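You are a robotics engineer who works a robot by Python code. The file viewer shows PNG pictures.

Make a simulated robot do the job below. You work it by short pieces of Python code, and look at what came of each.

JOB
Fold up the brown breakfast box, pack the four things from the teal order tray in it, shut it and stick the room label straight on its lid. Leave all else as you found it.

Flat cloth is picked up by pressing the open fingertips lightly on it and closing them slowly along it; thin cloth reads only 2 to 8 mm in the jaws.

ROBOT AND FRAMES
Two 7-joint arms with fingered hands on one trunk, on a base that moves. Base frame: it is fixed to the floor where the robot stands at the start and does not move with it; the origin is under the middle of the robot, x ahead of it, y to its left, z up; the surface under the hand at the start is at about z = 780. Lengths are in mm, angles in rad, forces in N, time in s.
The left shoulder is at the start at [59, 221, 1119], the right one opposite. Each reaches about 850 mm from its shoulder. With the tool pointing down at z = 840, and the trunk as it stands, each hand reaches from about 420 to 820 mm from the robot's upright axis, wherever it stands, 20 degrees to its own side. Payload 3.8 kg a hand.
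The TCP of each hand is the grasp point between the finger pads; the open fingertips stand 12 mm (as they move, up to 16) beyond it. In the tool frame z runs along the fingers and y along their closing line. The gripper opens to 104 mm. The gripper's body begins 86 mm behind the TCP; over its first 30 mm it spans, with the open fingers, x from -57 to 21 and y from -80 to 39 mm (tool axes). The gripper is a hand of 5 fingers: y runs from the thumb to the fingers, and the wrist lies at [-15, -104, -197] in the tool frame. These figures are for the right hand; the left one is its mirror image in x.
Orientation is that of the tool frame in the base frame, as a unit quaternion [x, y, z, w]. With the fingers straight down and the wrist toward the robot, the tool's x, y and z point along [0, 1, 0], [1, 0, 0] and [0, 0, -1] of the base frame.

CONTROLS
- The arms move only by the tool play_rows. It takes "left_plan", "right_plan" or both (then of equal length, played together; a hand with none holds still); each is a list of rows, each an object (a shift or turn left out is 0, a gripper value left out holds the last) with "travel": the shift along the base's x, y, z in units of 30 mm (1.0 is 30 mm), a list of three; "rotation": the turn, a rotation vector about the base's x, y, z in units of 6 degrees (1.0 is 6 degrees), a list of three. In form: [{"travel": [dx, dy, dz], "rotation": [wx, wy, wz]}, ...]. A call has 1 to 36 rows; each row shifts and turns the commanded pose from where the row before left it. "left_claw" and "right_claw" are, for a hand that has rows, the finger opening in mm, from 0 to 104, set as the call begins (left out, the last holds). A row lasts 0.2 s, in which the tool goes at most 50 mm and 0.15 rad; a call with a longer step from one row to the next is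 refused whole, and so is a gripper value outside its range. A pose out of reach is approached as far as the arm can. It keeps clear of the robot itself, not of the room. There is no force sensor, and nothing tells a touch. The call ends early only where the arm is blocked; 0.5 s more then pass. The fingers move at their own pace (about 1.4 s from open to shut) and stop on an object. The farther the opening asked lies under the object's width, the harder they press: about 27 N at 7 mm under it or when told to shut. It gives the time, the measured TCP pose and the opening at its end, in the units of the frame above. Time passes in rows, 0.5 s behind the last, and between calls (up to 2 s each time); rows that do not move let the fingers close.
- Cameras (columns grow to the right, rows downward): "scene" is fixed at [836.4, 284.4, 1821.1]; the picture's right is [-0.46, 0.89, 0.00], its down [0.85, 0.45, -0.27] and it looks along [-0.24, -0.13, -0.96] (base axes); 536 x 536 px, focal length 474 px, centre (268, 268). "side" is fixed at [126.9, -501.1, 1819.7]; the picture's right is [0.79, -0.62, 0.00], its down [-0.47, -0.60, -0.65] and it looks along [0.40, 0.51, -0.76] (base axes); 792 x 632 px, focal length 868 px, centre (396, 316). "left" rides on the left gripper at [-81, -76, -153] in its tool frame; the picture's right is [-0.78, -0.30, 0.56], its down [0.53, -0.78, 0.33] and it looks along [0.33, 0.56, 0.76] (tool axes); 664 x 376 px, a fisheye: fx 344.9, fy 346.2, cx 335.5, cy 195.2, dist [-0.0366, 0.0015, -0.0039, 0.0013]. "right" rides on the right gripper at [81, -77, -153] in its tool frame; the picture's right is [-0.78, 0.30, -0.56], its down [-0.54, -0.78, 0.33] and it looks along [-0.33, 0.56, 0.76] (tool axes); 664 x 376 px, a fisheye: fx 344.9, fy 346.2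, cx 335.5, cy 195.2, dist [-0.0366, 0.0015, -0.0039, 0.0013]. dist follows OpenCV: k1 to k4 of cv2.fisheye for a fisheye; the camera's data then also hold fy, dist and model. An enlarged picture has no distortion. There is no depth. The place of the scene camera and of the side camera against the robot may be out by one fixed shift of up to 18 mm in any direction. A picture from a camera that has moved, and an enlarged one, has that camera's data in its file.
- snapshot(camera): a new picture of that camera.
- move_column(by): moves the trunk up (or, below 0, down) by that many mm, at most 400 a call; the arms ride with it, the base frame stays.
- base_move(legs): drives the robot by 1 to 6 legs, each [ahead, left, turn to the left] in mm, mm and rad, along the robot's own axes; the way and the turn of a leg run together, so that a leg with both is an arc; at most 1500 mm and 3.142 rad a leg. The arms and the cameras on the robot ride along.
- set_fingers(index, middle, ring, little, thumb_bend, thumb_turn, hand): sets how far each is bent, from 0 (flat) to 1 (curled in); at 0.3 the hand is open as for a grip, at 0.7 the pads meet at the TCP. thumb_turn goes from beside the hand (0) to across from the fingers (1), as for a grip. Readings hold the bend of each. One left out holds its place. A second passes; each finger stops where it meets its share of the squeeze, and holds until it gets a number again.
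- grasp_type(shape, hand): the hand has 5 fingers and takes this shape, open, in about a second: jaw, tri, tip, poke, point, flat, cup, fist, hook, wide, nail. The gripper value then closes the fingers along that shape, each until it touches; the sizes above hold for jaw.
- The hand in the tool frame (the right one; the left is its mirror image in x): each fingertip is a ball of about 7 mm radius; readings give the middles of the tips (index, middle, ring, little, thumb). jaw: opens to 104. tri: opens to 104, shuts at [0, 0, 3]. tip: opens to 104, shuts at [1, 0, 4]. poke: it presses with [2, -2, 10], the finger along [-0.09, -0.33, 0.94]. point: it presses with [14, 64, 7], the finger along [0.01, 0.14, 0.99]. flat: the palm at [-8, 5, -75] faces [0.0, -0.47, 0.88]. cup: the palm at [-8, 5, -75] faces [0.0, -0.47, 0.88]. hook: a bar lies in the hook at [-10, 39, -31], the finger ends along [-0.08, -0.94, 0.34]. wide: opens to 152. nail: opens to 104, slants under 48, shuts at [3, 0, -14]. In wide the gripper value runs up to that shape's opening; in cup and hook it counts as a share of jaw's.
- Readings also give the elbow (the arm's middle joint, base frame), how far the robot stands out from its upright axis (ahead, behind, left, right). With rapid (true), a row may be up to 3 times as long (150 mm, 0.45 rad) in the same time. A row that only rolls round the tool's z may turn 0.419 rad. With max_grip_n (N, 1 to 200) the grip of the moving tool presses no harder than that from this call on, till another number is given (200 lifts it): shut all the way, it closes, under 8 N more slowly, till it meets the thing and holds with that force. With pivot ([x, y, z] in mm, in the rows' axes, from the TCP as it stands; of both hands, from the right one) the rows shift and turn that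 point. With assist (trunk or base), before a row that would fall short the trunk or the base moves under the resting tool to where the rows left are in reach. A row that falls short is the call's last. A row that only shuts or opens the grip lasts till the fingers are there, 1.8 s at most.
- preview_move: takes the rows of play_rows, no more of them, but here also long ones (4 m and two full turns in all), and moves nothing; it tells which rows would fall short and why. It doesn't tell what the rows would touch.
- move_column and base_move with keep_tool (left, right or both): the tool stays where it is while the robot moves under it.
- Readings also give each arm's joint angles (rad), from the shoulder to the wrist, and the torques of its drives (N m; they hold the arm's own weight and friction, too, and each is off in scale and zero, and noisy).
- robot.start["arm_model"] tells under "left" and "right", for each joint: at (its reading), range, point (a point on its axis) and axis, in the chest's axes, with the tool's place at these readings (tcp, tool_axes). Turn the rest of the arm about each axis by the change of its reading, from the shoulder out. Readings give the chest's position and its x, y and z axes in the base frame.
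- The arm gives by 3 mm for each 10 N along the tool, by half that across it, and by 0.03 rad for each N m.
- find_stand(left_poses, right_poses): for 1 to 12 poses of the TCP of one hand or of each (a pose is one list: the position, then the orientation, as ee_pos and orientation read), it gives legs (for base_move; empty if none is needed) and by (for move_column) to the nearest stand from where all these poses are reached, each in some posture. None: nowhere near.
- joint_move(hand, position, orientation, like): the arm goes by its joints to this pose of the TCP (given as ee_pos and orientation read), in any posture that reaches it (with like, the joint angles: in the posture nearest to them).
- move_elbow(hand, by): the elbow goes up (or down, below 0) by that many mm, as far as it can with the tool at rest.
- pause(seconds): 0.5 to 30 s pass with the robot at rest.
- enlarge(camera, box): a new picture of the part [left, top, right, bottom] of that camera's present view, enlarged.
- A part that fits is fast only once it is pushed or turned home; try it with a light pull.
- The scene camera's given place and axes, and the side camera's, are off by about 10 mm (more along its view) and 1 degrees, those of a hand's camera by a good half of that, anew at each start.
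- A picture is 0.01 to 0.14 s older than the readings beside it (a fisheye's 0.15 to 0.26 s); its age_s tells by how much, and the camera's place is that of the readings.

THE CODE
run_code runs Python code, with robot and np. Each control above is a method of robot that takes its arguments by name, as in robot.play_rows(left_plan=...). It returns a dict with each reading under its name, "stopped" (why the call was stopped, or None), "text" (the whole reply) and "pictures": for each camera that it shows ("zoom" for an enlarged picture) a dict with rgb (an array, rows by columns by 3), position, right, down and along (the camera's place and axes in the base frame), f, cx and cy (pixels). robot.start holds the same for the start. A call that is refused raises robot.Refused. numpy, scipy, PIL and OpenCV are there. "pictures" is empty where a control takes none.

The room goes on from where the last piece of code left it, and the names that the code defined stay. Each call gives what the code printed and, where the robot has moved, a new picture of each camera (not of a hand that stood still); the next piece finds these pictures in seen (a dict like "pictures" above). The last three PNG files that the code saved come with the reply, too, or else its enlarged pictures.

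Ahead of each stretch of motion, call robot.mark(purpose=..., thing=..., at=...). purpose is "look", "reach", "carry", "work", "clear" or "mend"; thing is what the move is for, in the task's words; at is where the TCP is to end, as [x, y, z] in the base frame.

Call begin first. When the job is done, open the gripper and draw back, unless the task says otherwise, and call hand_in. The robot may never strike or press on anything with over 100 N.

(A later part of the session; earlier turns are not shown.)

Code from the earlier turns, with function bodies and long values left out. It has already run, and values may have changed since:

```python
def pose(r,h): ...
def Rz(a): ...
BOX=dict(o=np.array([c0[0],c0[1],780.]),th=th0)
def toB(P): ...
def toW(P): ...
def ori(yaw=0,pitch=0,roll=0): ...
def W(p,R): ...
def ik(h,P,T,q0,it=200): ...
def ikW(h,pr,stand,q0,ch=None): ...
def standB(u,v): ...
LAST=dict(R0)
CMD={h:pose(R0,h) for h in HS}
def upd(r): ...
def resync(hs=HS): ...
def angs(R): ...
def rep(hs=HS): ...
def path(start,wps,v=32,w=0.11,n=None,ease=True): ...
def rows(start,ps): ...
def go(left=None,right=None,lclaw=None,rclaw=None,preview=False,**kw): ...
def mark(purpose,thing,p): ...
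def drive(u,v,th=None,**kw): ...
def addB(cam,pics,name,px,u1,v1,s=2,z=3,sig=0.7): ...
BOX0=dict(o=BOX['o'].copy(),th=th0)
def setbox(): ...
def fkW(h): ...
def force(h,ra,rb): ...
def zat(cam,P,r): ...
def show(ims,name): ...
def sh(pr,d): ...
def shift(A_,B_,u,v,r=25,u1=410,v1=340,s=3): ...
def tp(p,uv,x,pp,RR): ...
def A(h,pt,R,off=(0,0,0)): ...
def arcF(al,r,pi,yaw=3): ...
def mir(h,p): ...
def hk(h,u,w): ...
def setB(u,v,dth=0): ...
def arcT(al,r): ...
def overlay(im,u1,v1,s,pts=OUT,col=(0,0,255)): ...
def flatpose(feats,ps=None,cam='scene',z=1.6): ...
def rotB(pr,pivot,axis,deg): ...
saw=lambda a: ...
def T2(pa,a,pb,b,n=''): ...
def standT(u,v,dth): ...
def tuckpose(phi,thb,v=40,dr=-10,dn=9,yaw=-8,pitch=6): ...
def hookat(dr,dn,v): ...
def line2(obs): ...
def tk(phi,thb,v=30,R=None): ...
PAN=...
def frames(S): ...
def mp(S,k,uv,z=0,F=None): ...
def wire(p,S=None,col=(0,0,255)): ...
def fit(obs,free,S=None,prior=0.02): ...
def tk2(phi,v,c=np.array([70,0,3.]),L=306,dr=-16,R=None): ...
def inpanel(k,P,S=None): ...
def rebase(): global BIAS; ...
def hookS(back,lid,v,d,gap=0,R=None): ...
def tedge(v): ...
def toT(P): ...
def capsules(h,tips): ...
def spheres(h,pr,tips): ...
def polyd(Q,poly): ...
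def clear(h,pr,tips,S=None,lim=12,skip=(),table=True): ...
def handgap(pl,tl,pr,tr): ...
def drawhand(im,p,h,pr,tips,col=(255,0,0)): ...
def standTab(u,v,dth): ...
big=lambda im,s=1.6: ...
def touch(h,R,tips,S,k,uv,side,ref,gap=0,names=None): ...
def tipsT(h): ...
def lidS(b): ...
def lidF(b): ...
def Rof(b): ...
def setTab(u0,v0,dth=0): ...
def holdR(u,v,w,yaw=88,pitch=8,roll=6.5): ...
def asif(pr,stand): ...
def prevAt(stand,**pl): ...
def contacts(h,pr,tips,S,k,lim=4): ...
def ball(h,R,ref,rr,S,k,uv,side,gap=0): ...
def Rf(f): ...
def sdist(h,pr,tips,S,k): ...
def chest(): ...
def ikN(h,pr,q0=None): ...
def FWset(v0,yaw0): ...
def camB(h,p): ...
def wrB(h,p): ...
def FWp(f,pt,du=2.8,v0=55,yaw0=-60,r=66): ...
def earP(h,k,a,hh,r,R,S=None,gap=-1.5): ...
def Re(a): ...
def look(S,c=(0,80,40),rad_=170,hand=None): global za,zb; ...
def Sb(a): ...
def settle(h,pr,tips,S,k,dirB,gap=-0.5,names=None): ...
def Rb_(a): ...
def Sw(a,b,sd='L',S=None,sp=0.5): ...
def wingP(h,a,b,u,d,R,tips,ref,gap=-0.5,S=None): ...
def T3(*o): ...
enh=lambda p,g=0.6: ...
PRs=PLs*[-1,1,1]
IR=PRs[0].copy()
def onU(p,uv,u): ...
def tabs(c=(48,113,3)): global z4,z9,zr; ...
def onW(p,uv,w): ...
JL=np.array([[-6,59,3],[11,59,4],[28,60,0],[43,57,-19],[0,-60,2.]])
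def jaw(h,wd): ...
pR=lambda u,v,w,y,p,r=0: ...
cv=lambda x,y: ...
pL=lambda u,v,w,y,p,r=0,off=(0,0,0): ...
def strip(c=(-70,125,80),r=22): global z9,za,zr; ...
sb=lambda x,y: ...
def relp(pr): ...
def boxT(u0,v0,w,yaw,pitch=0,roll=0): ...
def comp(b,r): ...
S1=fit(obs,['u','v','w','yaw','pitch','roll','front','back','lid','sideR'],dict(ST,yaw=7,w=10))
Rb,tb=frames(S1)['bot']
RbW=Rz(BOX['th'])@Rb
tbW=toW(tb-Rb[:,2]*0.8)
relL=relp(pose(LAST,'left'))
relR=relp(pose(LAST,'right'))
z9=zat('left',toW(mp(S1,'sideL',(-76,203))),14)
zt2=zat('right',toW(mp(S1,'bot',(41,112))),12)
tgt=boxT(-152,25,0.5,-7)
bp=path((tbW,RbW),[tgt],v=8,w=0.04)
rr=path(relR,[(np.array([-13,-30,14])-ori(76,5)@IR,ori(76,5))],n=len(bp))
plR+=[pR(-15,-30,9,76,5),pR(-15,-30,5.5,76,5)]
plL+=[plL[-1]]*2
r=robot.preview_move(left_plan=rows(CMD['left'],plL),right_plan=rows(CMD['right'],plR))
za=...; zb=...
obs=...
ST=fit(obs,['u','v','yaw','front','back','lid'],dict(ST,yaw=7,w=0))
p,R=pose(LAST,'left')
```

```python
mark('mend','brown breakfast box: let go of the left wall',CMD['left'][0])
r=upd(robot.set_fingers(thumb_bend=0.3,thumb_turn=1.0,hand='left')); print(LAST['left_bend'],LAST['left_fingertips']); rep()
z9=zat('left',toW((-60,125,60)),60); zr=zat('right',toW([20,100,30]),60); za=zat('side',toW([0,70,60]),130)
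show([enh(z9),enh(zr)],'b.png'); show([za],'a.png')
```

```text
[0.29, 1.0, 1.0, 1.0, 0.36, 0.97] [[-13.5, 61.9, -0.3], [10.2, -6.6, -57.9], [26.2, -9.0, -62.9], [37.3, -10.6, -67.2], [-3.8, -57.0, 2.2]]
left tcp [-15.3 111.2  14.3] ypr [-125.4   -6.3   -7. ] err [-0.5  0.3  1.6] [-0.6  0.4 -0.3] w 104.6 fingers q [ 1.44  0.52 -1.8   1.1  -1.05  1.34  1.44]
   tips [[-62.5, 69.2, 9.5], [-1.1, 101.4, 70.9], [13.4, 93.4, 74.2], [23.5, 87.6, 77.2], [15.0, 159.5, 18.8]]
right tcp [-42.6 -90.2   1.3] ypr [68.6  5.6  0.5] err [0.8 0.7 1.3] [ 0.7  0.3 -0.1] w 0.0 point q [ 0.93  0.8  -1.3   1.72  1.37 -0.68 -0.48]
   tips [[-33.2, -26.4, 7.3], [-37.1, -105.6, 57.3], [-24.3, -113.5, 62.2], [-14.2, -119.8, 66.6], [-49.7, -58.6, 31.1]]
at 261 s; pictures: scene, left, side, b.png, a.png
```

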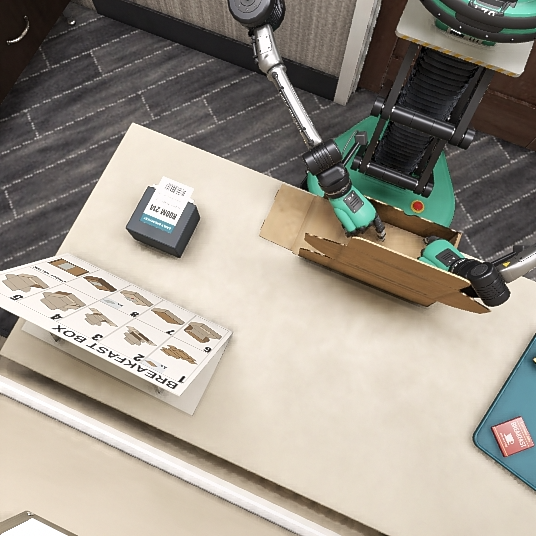

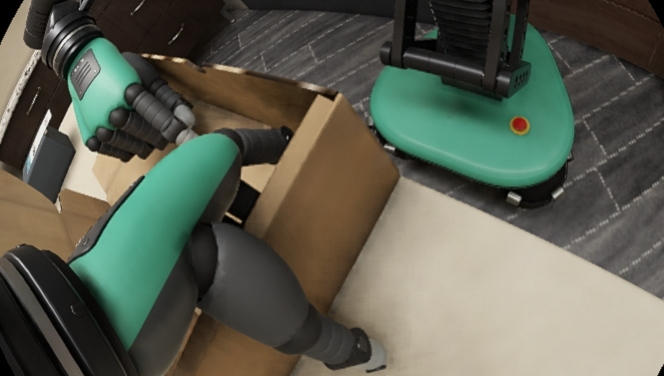

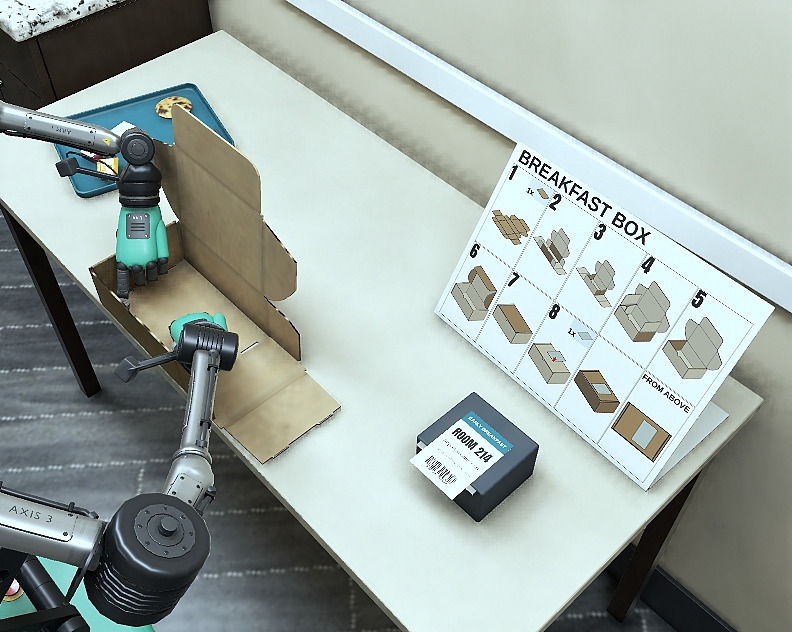

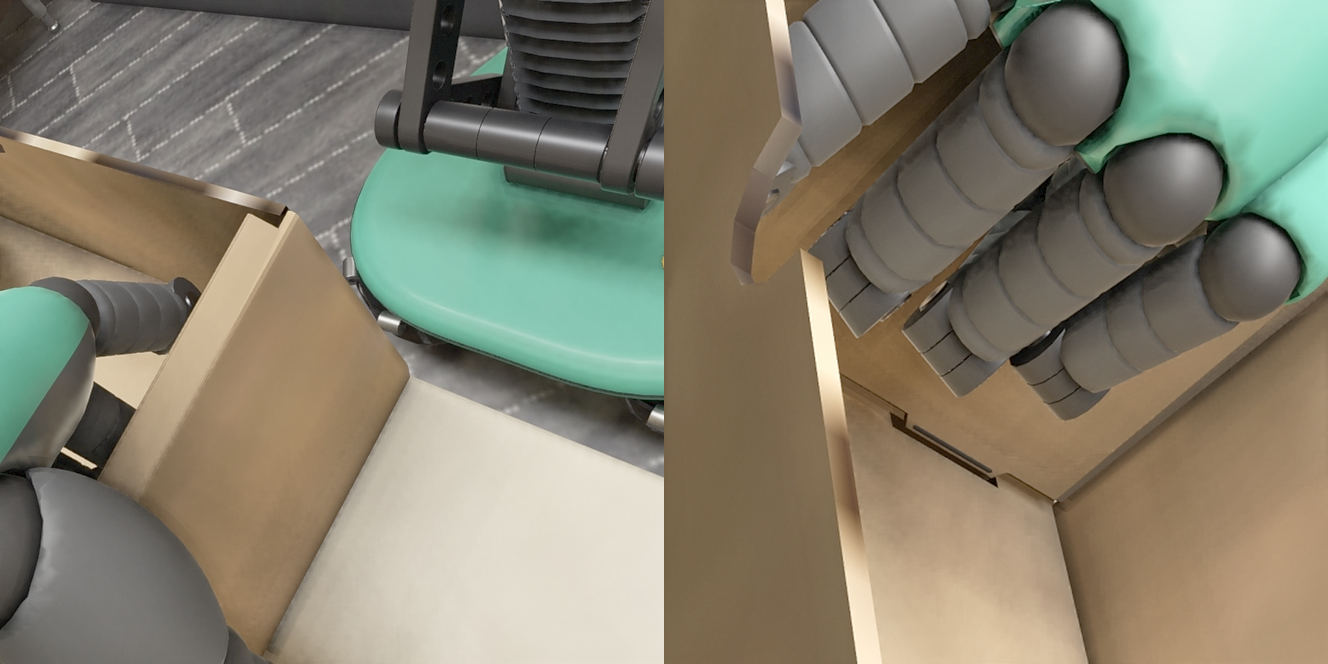

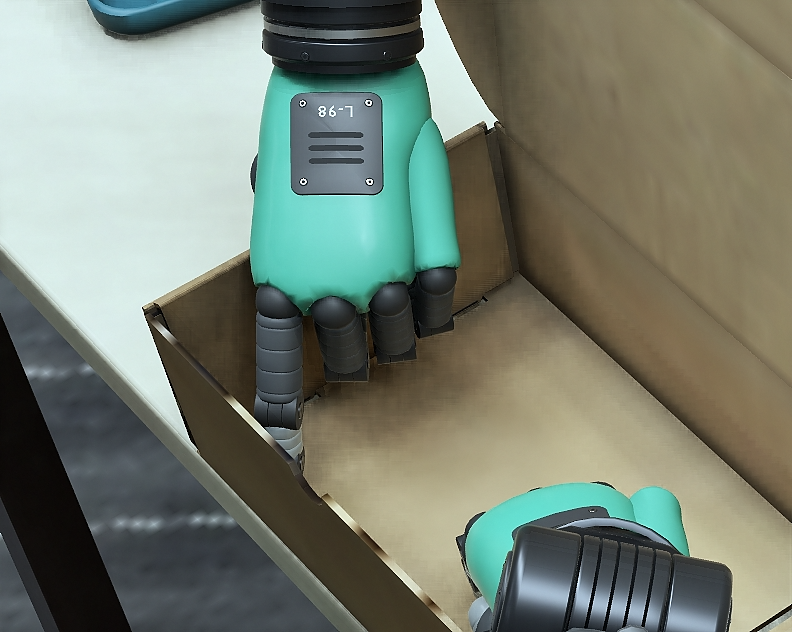

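```python
wp=[pL(-17,106,26,-119,-6,-5.5),pL(-19,96,44,-106,-6,-2.5),pL(-18,86,64,-92,-8,0)]
pl=path(CMD['left'],wp,v=9,w=0.06)
for p in pl[::2]: print(toB(p[0]).round(0),clear('left',p,tipsT('left'),lim=3),handgap(p,tipsT('left'),pose(LAST,'right'),PRs))
mark('mend','brown breakfast box: let go of the left wall',pl[-1][0])
go(left=pl); rep()
z9=zat('left',toW((-60,125,70)),50); zr=zat('right',toW([20,90,50]),70); za=zat('side',toW([0,70,60]),130)
show([enh(z9),enh(zr)],'b.png'); show([za],'a.png')
```

```text
[-15. 110.  14.] {'dustL:wrist': -19, 'sideL:t1': -4, 'stripL:t1': -4, 'inL:t1': -1, 'bot:i3': 0, 'table:i3': 1, 'inL:m2': 2, 'inL:m3': 3} (82, 'i2', 'i2')
[-17. 107.  23.] {'dustL:wrist': -9, 'sideL:t1': 1, 'stripL:t1': 1} (76, 'i2', 'i2')
[-18. 102.  33.] {} (68, 'i2', 'i2')
[-19.  98.  41.] {} (61, 'i3', 'i2')
[-19.  94.  49.] {} (54, 'i3', 'i2')
[-19.  89.  57.] {} (50, 'i3', 'i2')
[-18.  86.  63.] {} (47, 'i3', 'i2')
left tcp [-19.   87.   62.1] ypr [-92.1  -8.2  -0.2] err [-1.   1.  -1.9] [ 0.1  0.2 -0.1] w 107.1 fingers q [ 1.59  0.76 -1.86  1.57 -1.18  0.91  2.14]
   tips [[-34.7, 26.2, 53.7], [-8.2, 86.7, 120.1], [7.4, 86.0, 125.6], [18.5, 86.5, 130.0], [-18.6, 145.9, 68.5]]
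right tcp [-43.  -89.4   0.9] ypr [68.5  5.8  0.3] err [0.5 1.5 0.9] [ 0.8  0.  -0.1] w 95.6 point q [ 0.93  0.8  -1.3   1.72  1.36 -0.67 -0.48]
   tips [[-33.5, -25.6, 7.0], [-37.7, -104.9, 56.9], [-24.9, -112.7, 61.9], [-14.9, -119.1, 66.3], [-49.5, -56.0, 30.9]]
at 264 s; pictures: scene, right, left, side, b.png, a.png
```

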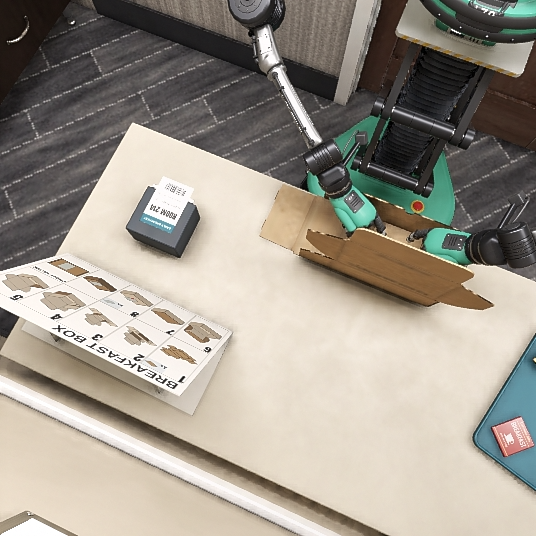

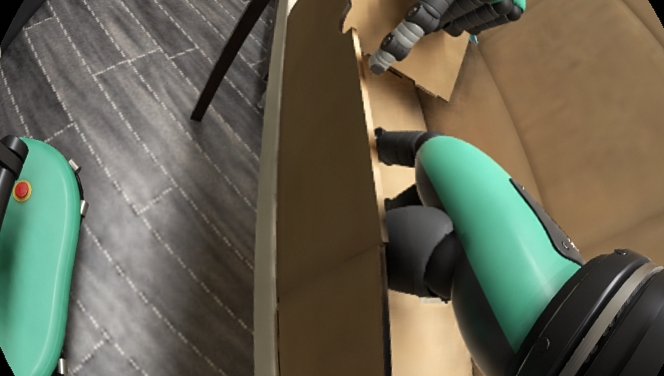

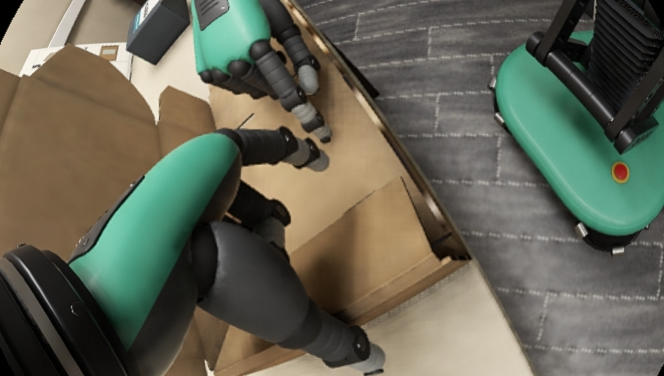

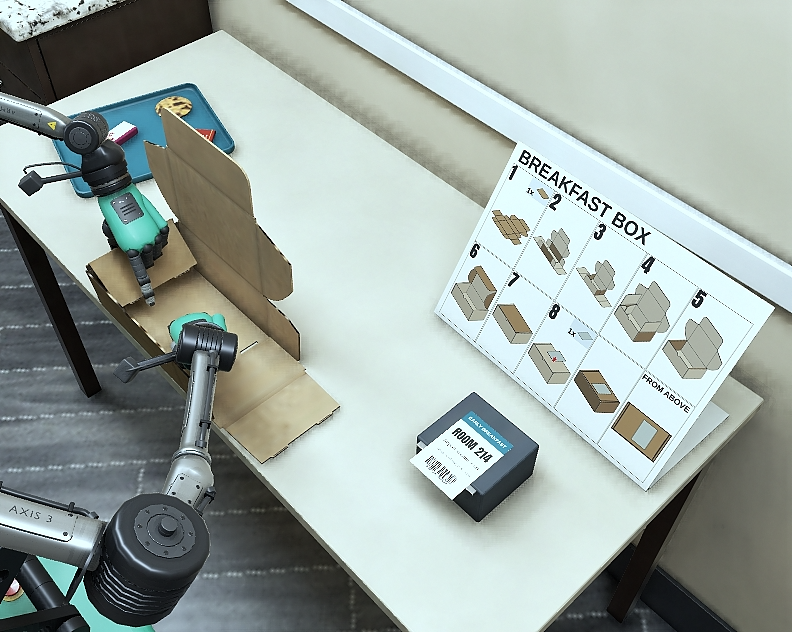

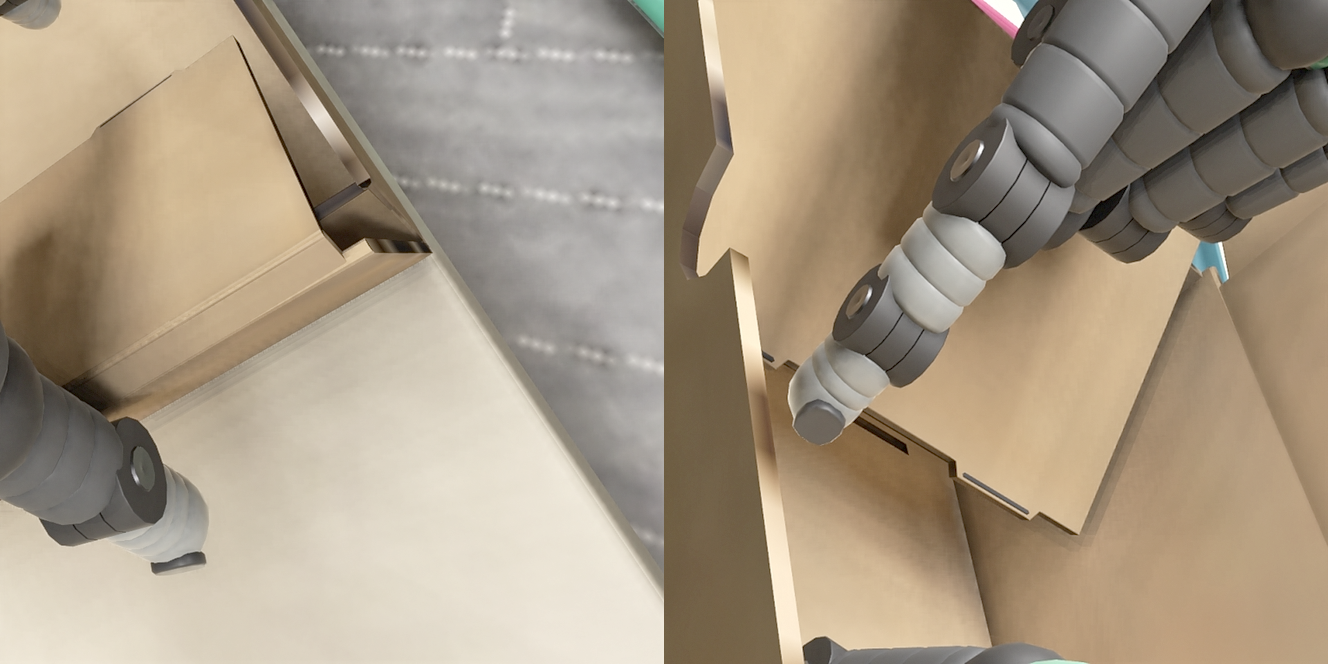

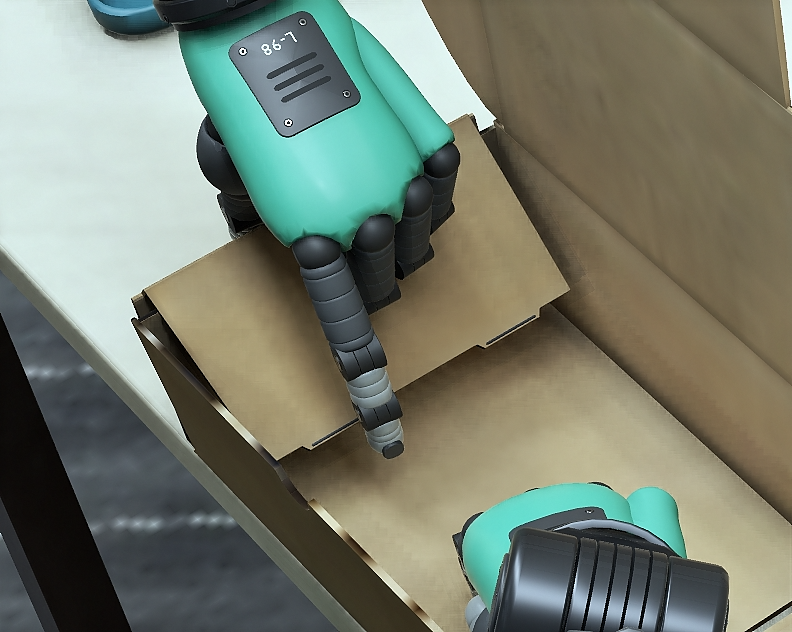

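```python
obs=[(za,(571,290),'inL',(71,290.7)),(za,(277,461),'inL',(-71,290.7)),(za,(470,115),'inL',(74,209)),(za,(144,288),'inL',(-74,209)),(za,(131,298),'sideL',(-78.2,203)),(za,(478,116),'sideL',(78.2,203)),(za,(194,449),'bot',(-78,118)),(za,(551,305),'bot',(76.7,114)),(za,(497,124),'back',(161,116)),(za,(133,319),'front',(-159.8,116))]
S1=fit(obs,['u','v','sideL','stripL','inL','front','back'],dict(ST,sideL=80,stripL=40,inL=80))
z9=zat('left',toW(mp(S1,'stripL',(-74,206))),10); z4=zat('side',toW(mp(S1,'stripL',(-74,206))),14); z5=zat('side',toW(mp(S1,'stripL',(74,206))),14)
show([enh(z9),wire(z9,S1)],'b.png'); show([enh(z4)[150:480,230:560],enh(z5)[150:480,230:560]],'a.png'); print(toB(z9['position']))
```

```text
{'u': -0.5, 'v': -1.2, 'sideL': 85.4, 'stripL': 40.3, 'inL': 94.2, 'front': 85.5, 'back': 86.8} err [ 0.9  2.7  0.6  1.1  1.6  1.5  2.4 17.3  0.8  1.8]
[-100.07  149.32  222.16]
at 264 s; pictures: b.png, a.png
```

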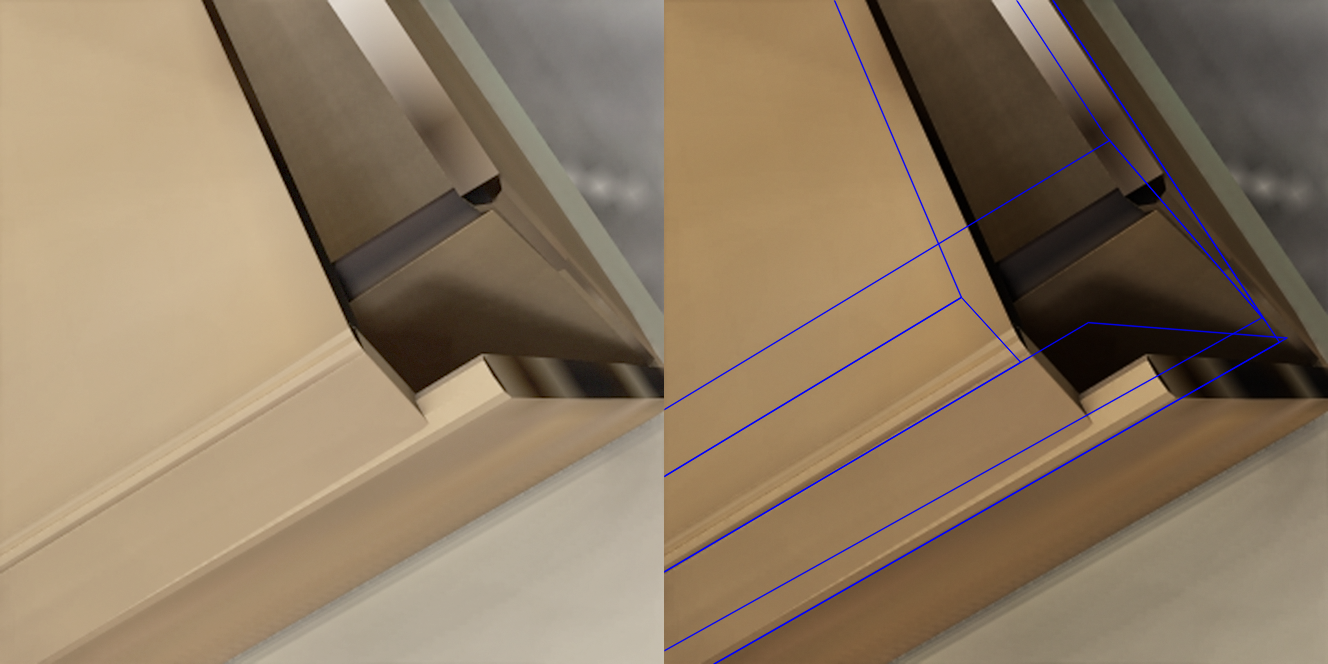

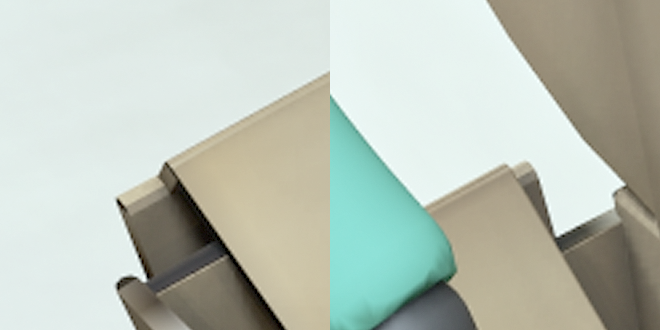

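```python
show([big(enh(z4)[280:400,320:460],6)],'a.png')
for nm,a,b in [('flap root',(352,325),(397,313)),('strip root',(427,422),(388,329)),('wall top outer',(513,397),(347,348)),('front top',(497,175),(352,428))]:
    print(nm,T3((z9,a),(z4,b)))
zr=zat('right',toW(mp(S1,'stripL',(74,206))),10); show([enh(zr)],'b.png')
```

```text
flap root (array([-75.4, 122.4,  88.8]), 0.5)
strip root (array([-75.1, 127.6,  82.6]), 0.4)
wall top outer (array([-79.4, 128.5,  82.1]), 0.7)
front top (array([-84.9, 118.2,  82.7]), 0.9)
at 264 s; pictures: a.png, b.png
```

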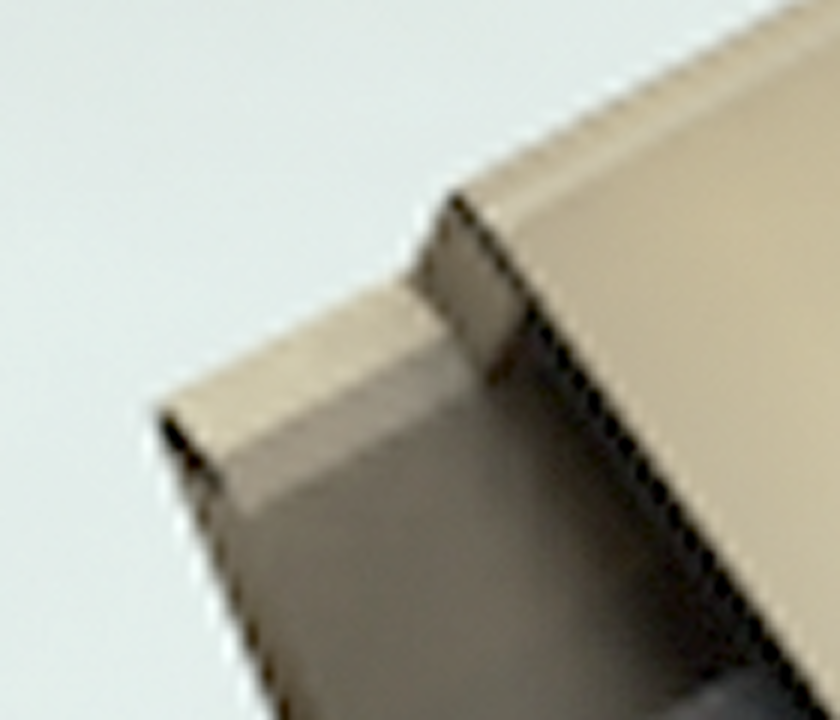

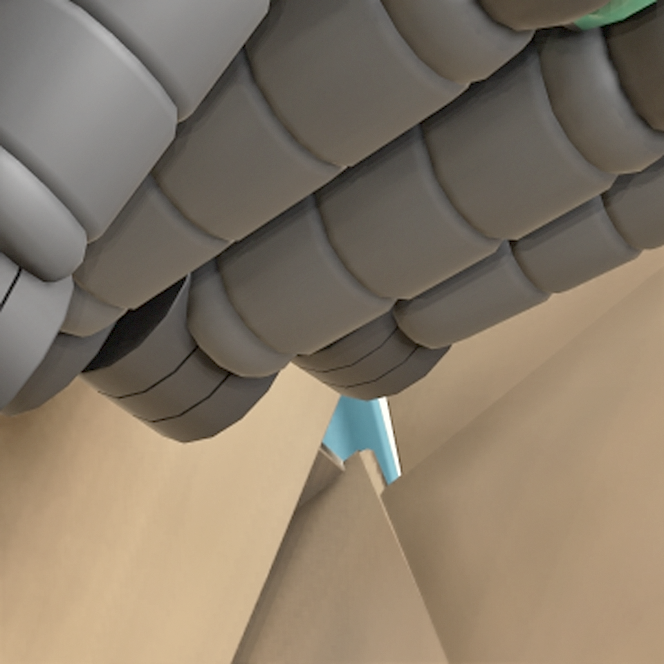

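```python
ST.update(sideL=84.5,stripL=46,inL=88,front=85.5,back=86.8); setB(-0.5,-0.5)
pl=path(CMD['left'],[pL(-14,108,100,-90,4,0)],v=14,w=0.07)
pr=path(CMD['right'],[sh(CMD['right'],[3,-1,-2.5])],n=len(pl))
print(clear('left',pl[-1],JL,lim=12))
mark('mend','brown breakfast box: left inner flap',pl[-1][0])
go(left=pl,right=pr)
r=upd(robot.grasp_type(shape='jaw',hand='left')); rep(); print(LAST['left_bend'],LAST['left_fingertips'])
z9=zat('left',toW((-60,115,70)),50); zr=zat('right',toW([20,90,60]),70); za=zat('side',toW([0,70,60]),130)
show([enh(z9),enh(zr)],'b.png'); show([wire(za)],'a.png')
```

```text
{}
left tcp [-15.  108.   99.1] ypr [-90.2   3.8   0.3] err [-1.   0.  -0.9] [ 0.2 -0.3 -0.2] w 99.6 jaw q [ 1.52  0.92 -1.73  1.59 -0.98  0.92  1.94]
   tips [[-20.7, 50.1, 100.0], [-4.0, 56.9, 96.7], [12.8, 52.3, 101.5], [29.1, 58.5, 118.9], [-16.0, 166.7, 93.5]]
right tcp [-40.  -88.4   1.3] ypr [69.   6.2  0.4] err [-0.1  3.   3.8] [1.3 0.1 0.4] w 0.0 point q [ 0.93  0.8  -1.3   1.71  1.39 -0.67 -0.51]
   tips [[-30.8, -25.2, 8.3], [-34.6, -104.3, 57.2], [-21.7, -112.1, 62.1], [-11.7, -118.4, 66.5], [-46.8, -55.3, 31.6]]
[0.31, 0.36, 0.33, 0.39, 0.3, 0.97] [[-5.5, 57.9, 2.9], [11.1, 50.8, 5.8], [28.0, 55.7, 1.4], [44.3, 50.6, -16.2], [-1.2, -58.9, 1.7]]
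at 266 s; pictures: scene, right, left, side, b.png, a.png
```

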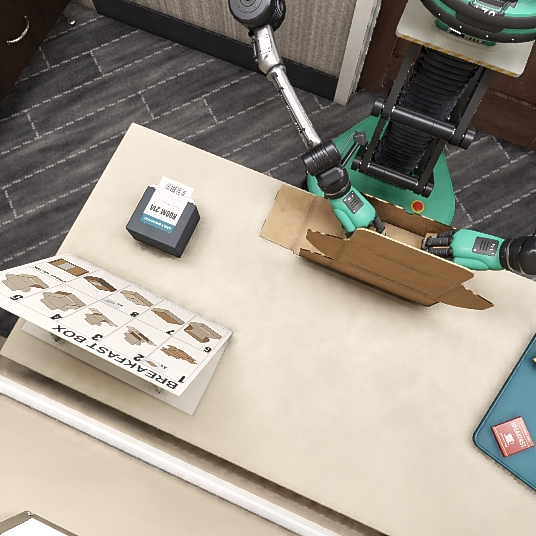

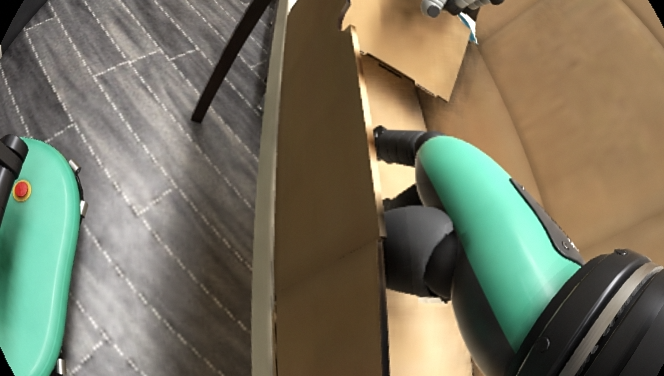

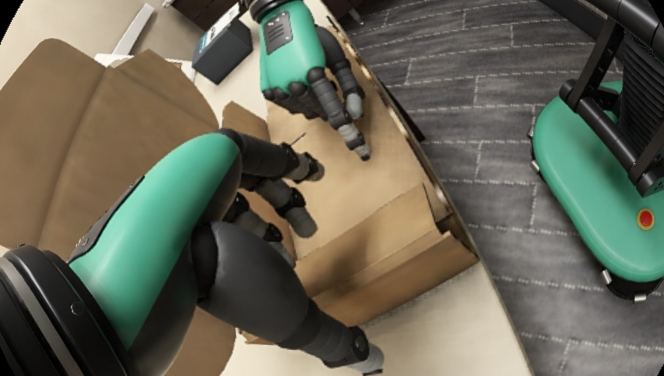

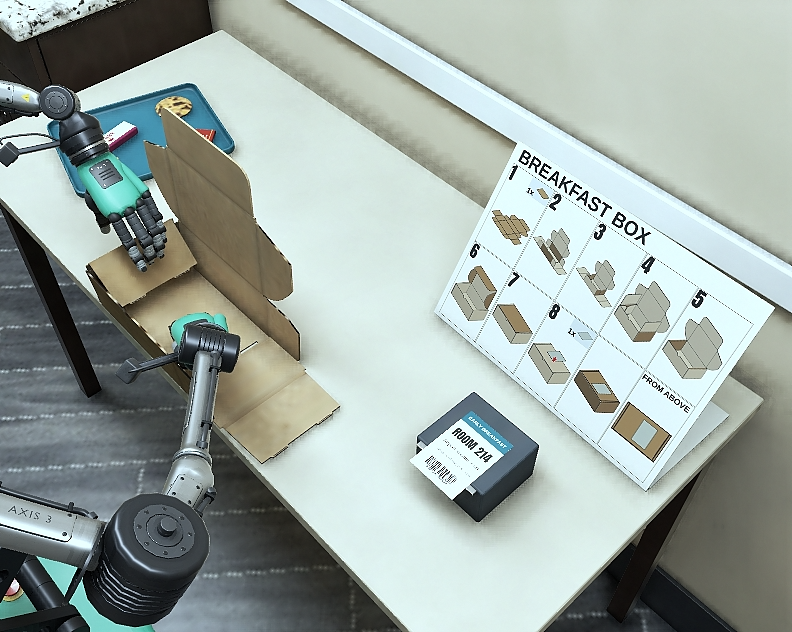

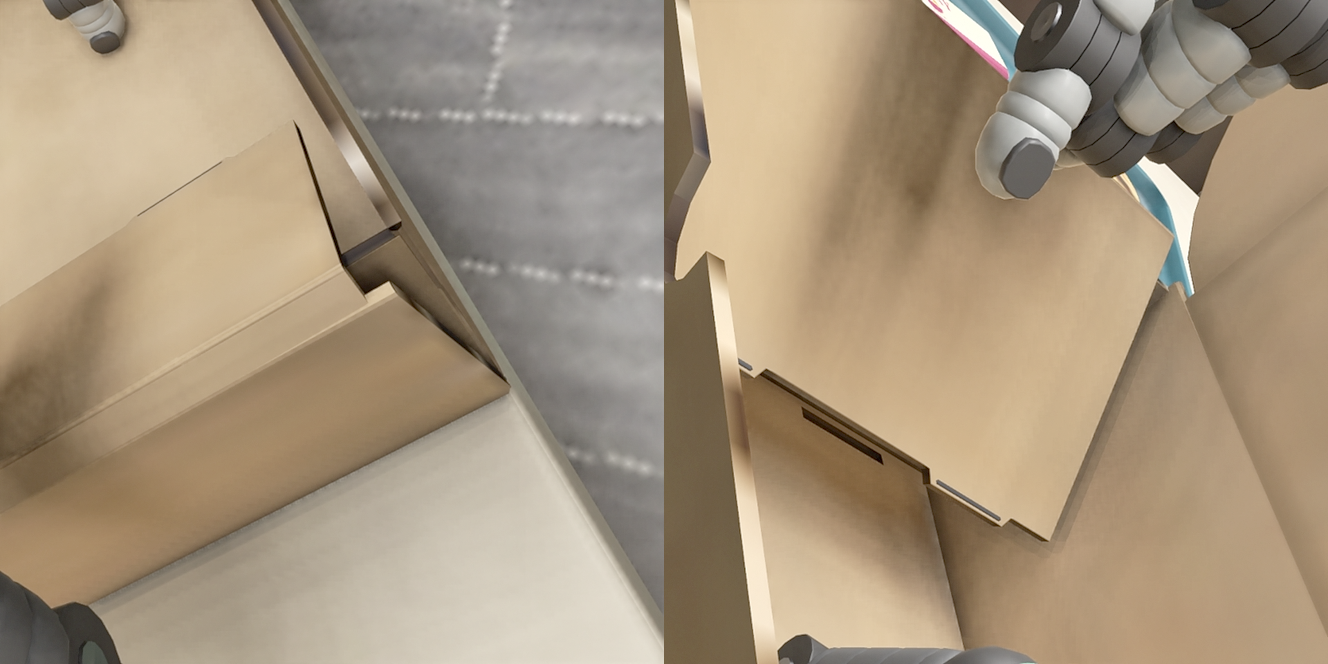

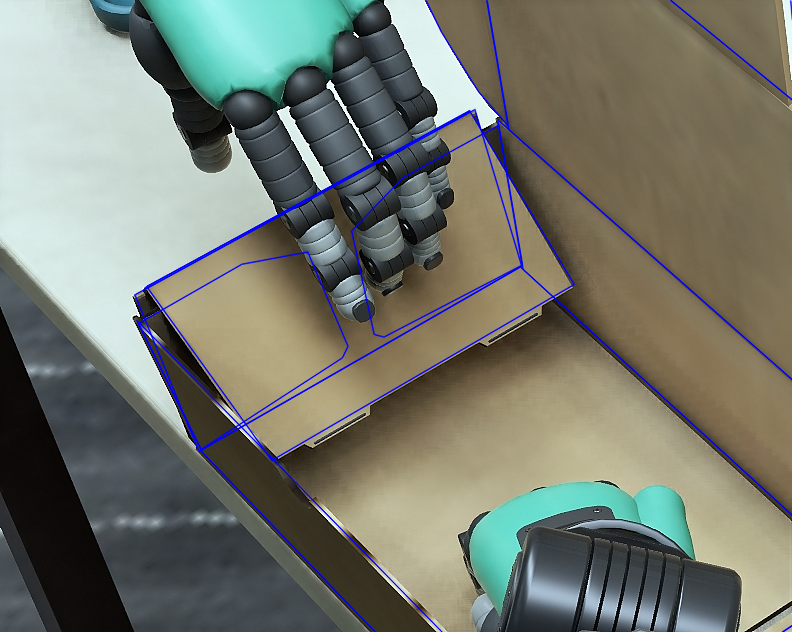

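```python
TH=lambda h,wd: jaw(h,wd)[4]
pT=lambda u,v,w,p,wd,y=-90: A('left',[u,v,w],ori(y,p,0),TH('left',wd))
wp=[pT(-14,141,90,10,28),pT(-14,139,75,12,28),pT(-14,126,70,12,28),pT(-14,125.5,52,7,28),pT(-14,125.5,34,3,28)]
pl=path(CMD['left'],wp[:1],n=5)+path(wp[0],wp[1:],v=6,w=0.04)
for p in pl[3::2]: print(toB(p[0]+jaw('left',28)[[1,4]]@p[1].T).round(0).tolist(),clear('left',p,jaw('left',28),lim=3))
mark('work','brown breakfast box: roll the left inner flap',pl[-1][0])
go(left=pl,lclaw=28); rep(); print(LAST['left_bend'],LAST['left_fingertips'])
def strip():
    global z9,zr,za,z4,z5
    z9=zat('left',toW((-74,116,84)),10); zr=zat('right',toW([30,100,20]),50); za=zat('side',toW([0,70,60]),130); z4=zat('side',toW((-74,116,84)),14); z5=zat('side',toW((74,116,84)),14)
    show([enh(z9),enh(zr)],'b.png'); show([za],'a.png'); show([big(enh(z4)[240:400,310:490],3),big(enh(z5)[240:400,310:490],3)],'c.png')
strip()
```

```text
[[-3.0, 96.0, 93.0], [-14.0, 140.0, 91.0]] {}
[[-3.0, 98.0, 92.0], [-14.0, 141.0, 89.0]] {}
[[-3.0, 97.0, 85.0], [-14.0, 140.0, 81.0]] {}
[[-3.0, 93.0, 78.0], [-14.0, 136.0, 73.0]] {'inL:i3': 1, 'inL:m3': 1, 'sideL:t3': 3}
[[-3.0, 83.0, 74.0], [-14.0, 126.0, 70.0]] {'sideL:t3': -7, 'efL:t3': 1, 'stripL:t3': 1, 'sideL:t2': 2, 'stripL:t2': 2}
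[[-3.0, 82.0, 64.0], [-14.0, 126.0, 61.0]] {'sideL:t3': -7, 'inL:i3': -4, 'inL:m3': -4, 'inL:r3': 0, 'efL:t3': 1, 'sideL:t2': 2, 'stripL:t2': 2}
[[-3.0, 82.0, 51.0], [-14.0, 125.0, 51.0]] {'inL:m3': -7, 'inL:i3': -7, 'sideL:t3': -6, 'inL:r3': -6, 'inL:i2': -2, 'efL:t3': 1, 'inL:l3': 1, 'sideL:t2': 2, 'inL:m2': 2}
[[-3.0, 82.0, 40.0], [-14.0, 125.0, 41.0]] {'inL:l3': -8, 'inL:i2': -8, 'inL:r3': -7, 'inL:m3': -7, 'inL:i3': -7, 'inL:m2': -7, 'sideL:t3': -5, 'inL:r2': -4, 'sideL:t1': 0, 'stripL:t1': 0, 'efL:t3': 1, 'sideL:t2': 2}
[[-3.0, 82.0, 33.0], [-14.0, 125.0, 35.0]] {'inL:r2': -9, 'inL:i2': -9, 'inL:m2': -9, 'inL:l3': -8, 'inL:r3': -8, 'sideL:t3': -5, 'inL:m3': -5, 'sideL:t1': -2, 'stripL:t1': -2, 'inL:i3': -2, 'inL:l2': 0, 'efL:t3': 1, 'inL:t1': 1, 'sideL:t2': 2, 'stripL:t2': 3}
left tcp [-16.5 104.1  37.8] ypr [-90.1   3.2   0.1] err [-2.5  0.5 -0.1] [-0.2 -0.1 -0.1] w 25.8 jaw q [ 1.42  0.85 -1.76  1.49 -0.99  0.84  1.86]
   tips [[-22.7, 85.3, 34.4], [-5.2, 84.2, 34.8], [11.2, 89.6, 38.1], [26.7, 87.9, 50.3], [-15.9, 126.6, 34.1]]
right tcp [-39.7 -90.6   0.9] ypr [68.7  6.1  0.1] err [0.3 0.8 3.4] [ 1.1 -0.2  0. ] w 0.0 point q [ 0.92  0.8  -1.3   1.71  1.38 -0.67 -0.5 ]
   tips [[-30.3, -28.2, 7.6], [-34.7, -106.4, 56.8], [-21.9, -114.2, 61.9], [-11.9, -120.6, 66.3], [-46.4, -57.4, 31.0]]
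[0.61, 0.6, 0.64, 0.64, 0.6, 1.0] [[-6.2, 18.6, 4.4], [11.3, 19.7, 4.1], [27.7, 14.5, 0.6], [43.2, 16.9, -11.5], [0.6, -22.6, 2.4]]
at 271 s; pictures: scene, left, side, b.png, a.png, c.png
```

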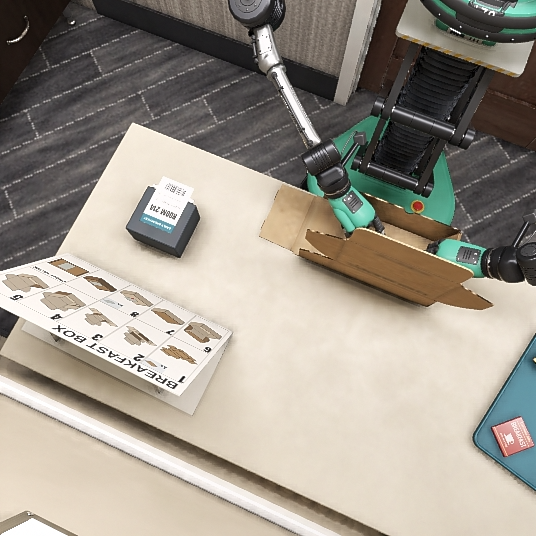

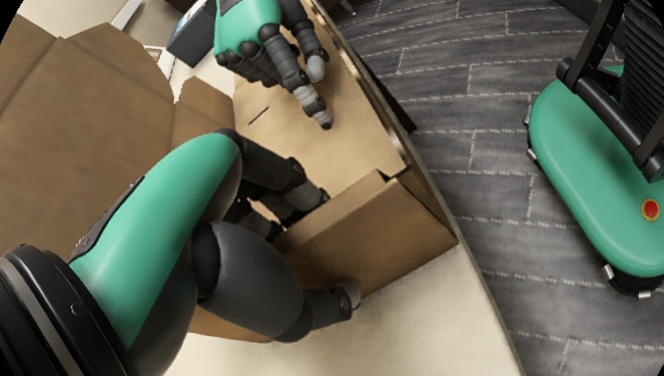

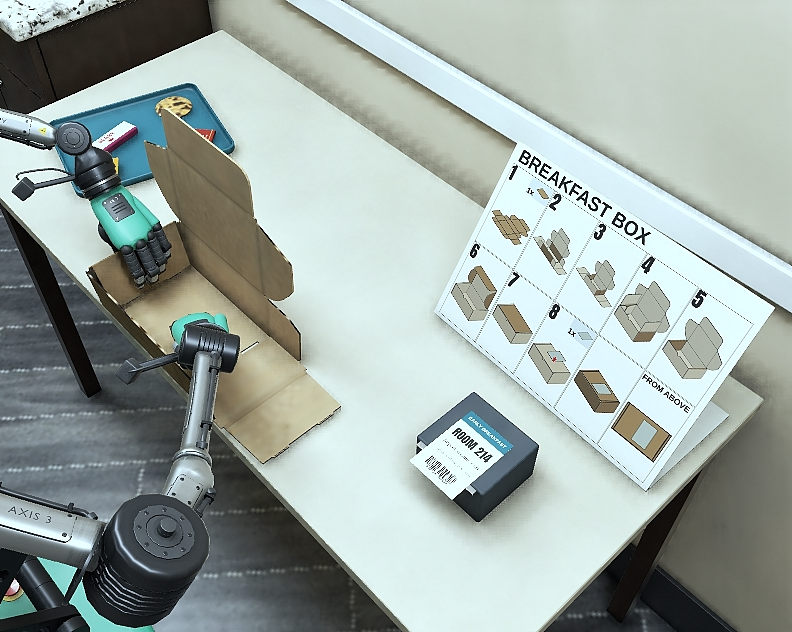

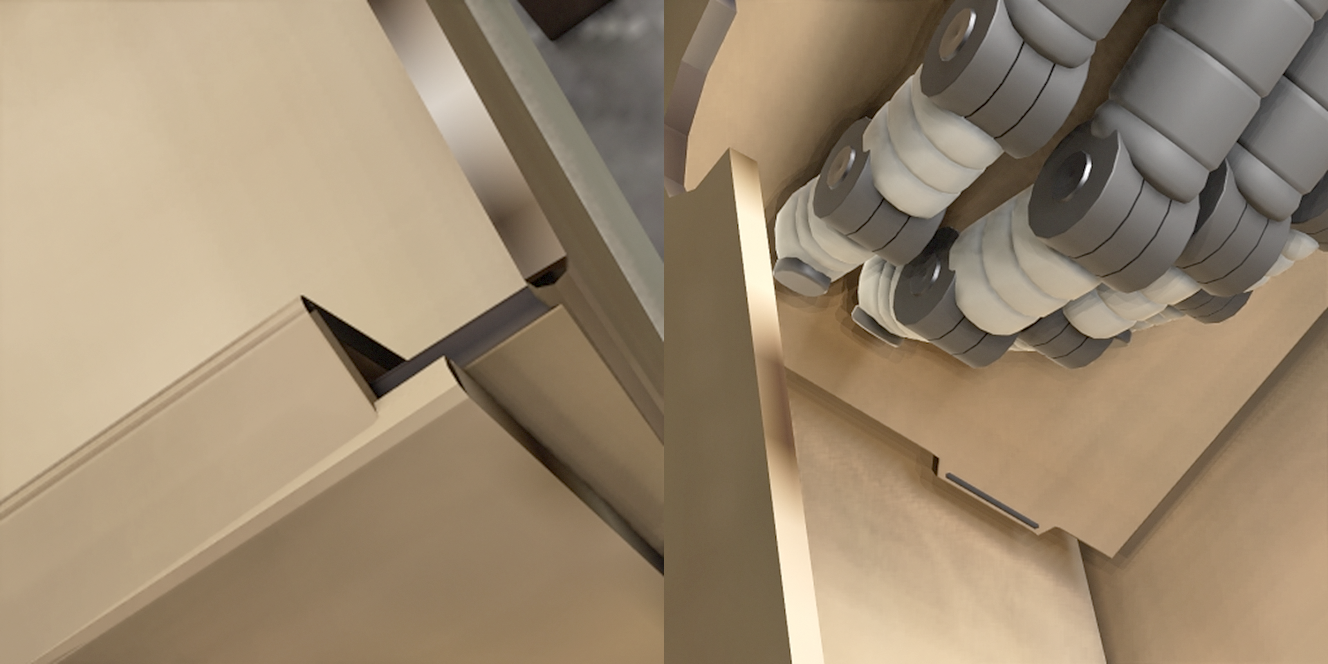

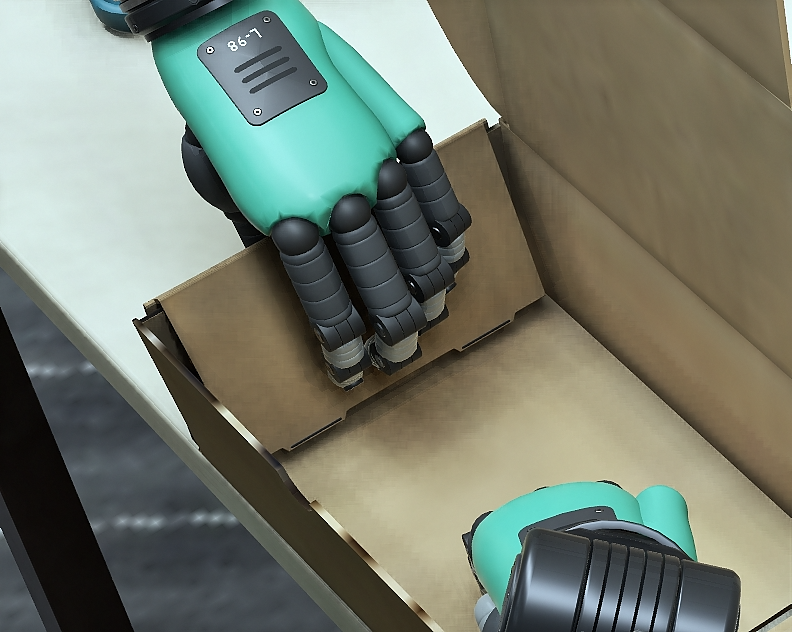

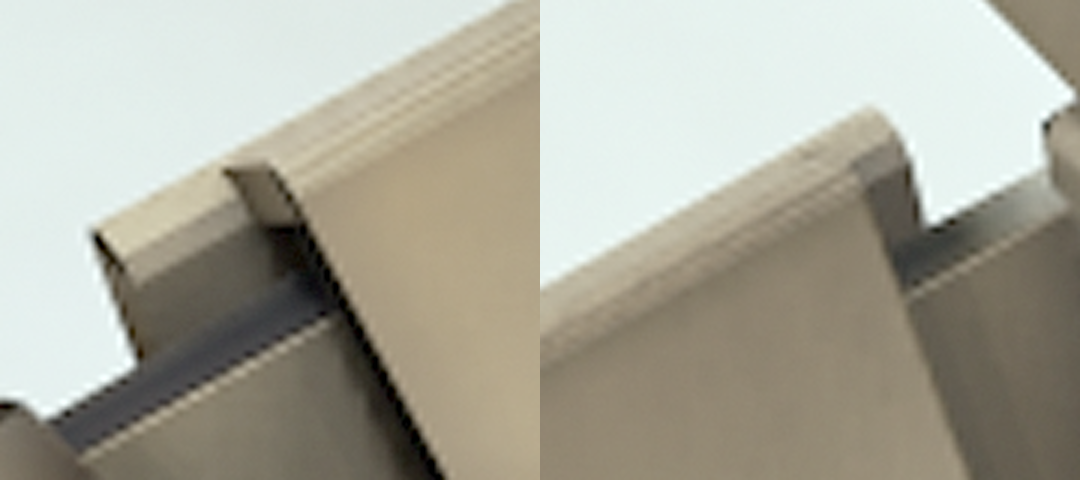

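```python
a=T3((z9,(378,410)),(z4,(384,296))); b=T3((z9,(303,297)),(z4,(400,295.7))); c=T3((z9,(468,397)),(z4,(340,317)))
d=b[0]-a[0]; print(a,b,c,np.degrees(np.arctan2(d[2],-d[1])),np.linalg.norm(d))
obs=[(za,(546,293),'inL',(71,290.7)),(za,(272,454),'inL',(-71,290.7)),(za,(484,123),'inL',(74,209)),(za,(157,299),'inL',(-74,209)),(za,(143,305),'sideL',(-78.2,203)),(za,(488,118),'sideL',(78.2,203)),(za,(198,450),'bot',(-78,118)),(za,(502,121),'back',(161,116)),(za,(133,319),'front',(-159.8,116)),(zr,(1113-664,557),'inL',(71,290.7))]
S1=fit(obs,['u','v','sideL','inL','front','back'],dict(ST,sideL=88,stripL=60,inL=100))
print(T3((za,(546,293)),(zr,(1113-664,557))),T3((za,(510,322)),(zr,(1038-664,535))))
```

```text
(array([-74. , 120.8,  83.3]), 0.5) (array([-74.1, 115.4,  87.5]), 0.4) (array([-78.1, 122.3,  82.2]), 0.5) 37.87498365109826 6.8417833932389245
{'u': 0.6, 'v': 0.1, 'sideL': 89.6, 'inL': 99.9, 'front': 84.5, 'back': 86.1} err [1.3 9.3 0.5 1.1 1.2 1.  0.7 1.6 0.9 0.9]
(array([71.2, 84.5, 13.5]), 0.8) (array([51.4, 81.4, 12. ]), 1.4)
at 271 s; pictures: none, as the robot has not moved
```

```python
mark('work','brown breakfast box: press the left roll home',CMD['left'][0])
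r=upd(robot.set_fingers(thumb_bend=0.0,thumb_turn=1.0,hand='left')); print(LAST['left_bend'],LAST['left_fingertips']); rep()
PALM=np.array([8,2,-76.6])
pP=lambda u,v,w,p=20,y=-97: A('left',[u,v,w],ori(y,p,0),PALM)
ST.update(sideL=88,stripL=50,inL=100)
for p_ in (14,17,20,24):
    p=pP(-5,115,88,p_); print(p_,toB(p[0]).round(0),toB(p[0]+tipsT('left')@p[1].T).round(0).tolist(),clear('left',p,tipsT('left'),lim=6))
z9=zat('left',toW((-40,115,70)),70); show([enh(z9)],'b.png')
```

```text
[0.61, 0.6, 0.64, 0.64, 0.0, 1.0] [[-6.2, 18.6, 4.4], [11.3, 19.7, 4.1], [27.7, 14.5, 0.6], [43.2, 16.9, -11.5], [-2.1, -79.6, -7.2]]
left tcp [-16.6 104.   37.3] ypr [-90.1   3.2   0.1] err [-2.6  0.3 -0.6] [-0.2 -0.1 -0.1] w 84.3 fingers q [ 1.42  0.85 -1.76  1.49 -0.99  0.84  1.86]
   tips [[-22.8, 85.1, 33.9], [-5.3, 84.0, 34.3], [11.1, 89.4, 37.6], [26.5, 87.7, 49.8], [-18.6, 183.8, 40.0]]
right tcp [-39.7 -90.5   0.5] ypr [68.7  6.1  0.1] err [0.3 0.9 3. ] [ 1.1 -0.2  0. ] w 96.0 point q [ 0.92  0.8  -1.3   1.71  1.38 -0.67 -0.5 ]
   tips [[-30.1, -27.3, 8.6], [-34.7, -106.3, 56.4], [-21.9, -114.1, 61.5], [-11.9, -120.5, 65.9], [-46.4, -57.3, 30.6]]
14 [-15. 100.  13.] [[-23.0, 81.0, 13.0], [-6.0, 78.0, 14.0], [11.0, 82.0, 16.0], [26.0, 81.0, 28.0], [-7.0, 178.0, 1.0]] {'inL:r3': -8, 'inL:m3': -8, 'inL:i2': -8, 'inL:l3': -7, 'inL:i3': -7, 'table:t3': -7, 'inL:r2': -5, 'stripL:palm': -1, 'inL:palm': -1, 'inL:m2': -1, 'inL:l2': 0, 'sideL:palm': 4, 'inL:i1': 4, 'bot:i3': 5, 'bot:m3': 5}
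17 [-15.  96.  14.] [[-24.0, 77.0, 15.0], [-7.0, 74.0, 16.0], [10.0, 78.0, 18.0], [26.0, 78.0, 30.0], [-8.0, 174.0, -2.0]] {'table:t3': -8, 'inL:l3': -7, 'inL:r3': -7, 'inL:m3': -7, 'inL:i3': -7, 'inL:i2': -5, 'inL:r2': -2, 'stripL:palm': -1, 'inL:palm': -1, 'inL:l2': 3, 'inL:m2': 3, 'sideL:palm': 4}
20 [-16.  92.  15.] [[-24.0, 74.0, 18.0], [-7.0, 71.0, 18.0], [10.0, 75.0, 20.0], [26.0, 75.0, 32.0], [-9.0, 169.0, -5.0]] {'table:t3': -8, 'inL:i3': -7, 'inL:r3': -6, 'inL:m3': -5, 'inL:l3': -3, 'stripL:palm': -2, 'inL:palm': -2, 'inL:i2': -1, 'inL:r2': 2, 'sideL:palm': 3, 'inL:l2': 5, 'table:t2': 5}
24 [-17.  87.  17.] [[-25.0, 69.0, 21.0], [-8.0, 66.0, 21.0], [9.0, 70.0, 23.0], [25.0, 71.0, 35.0], [-9.0, 162.0, -9.0]] {'table:t3': -8, 'inL:r3': -4, 'inL:i3': -4, 'stripL:palm': -2, 'inL:palm': -2, 'inL:m3': -1, 'inL:l3': 1, 'table:t2': 2, 'sideL:palm': 3, 'inL:i2': 4}
at 272 s; pictures: scene, right, left, side, b.png
```

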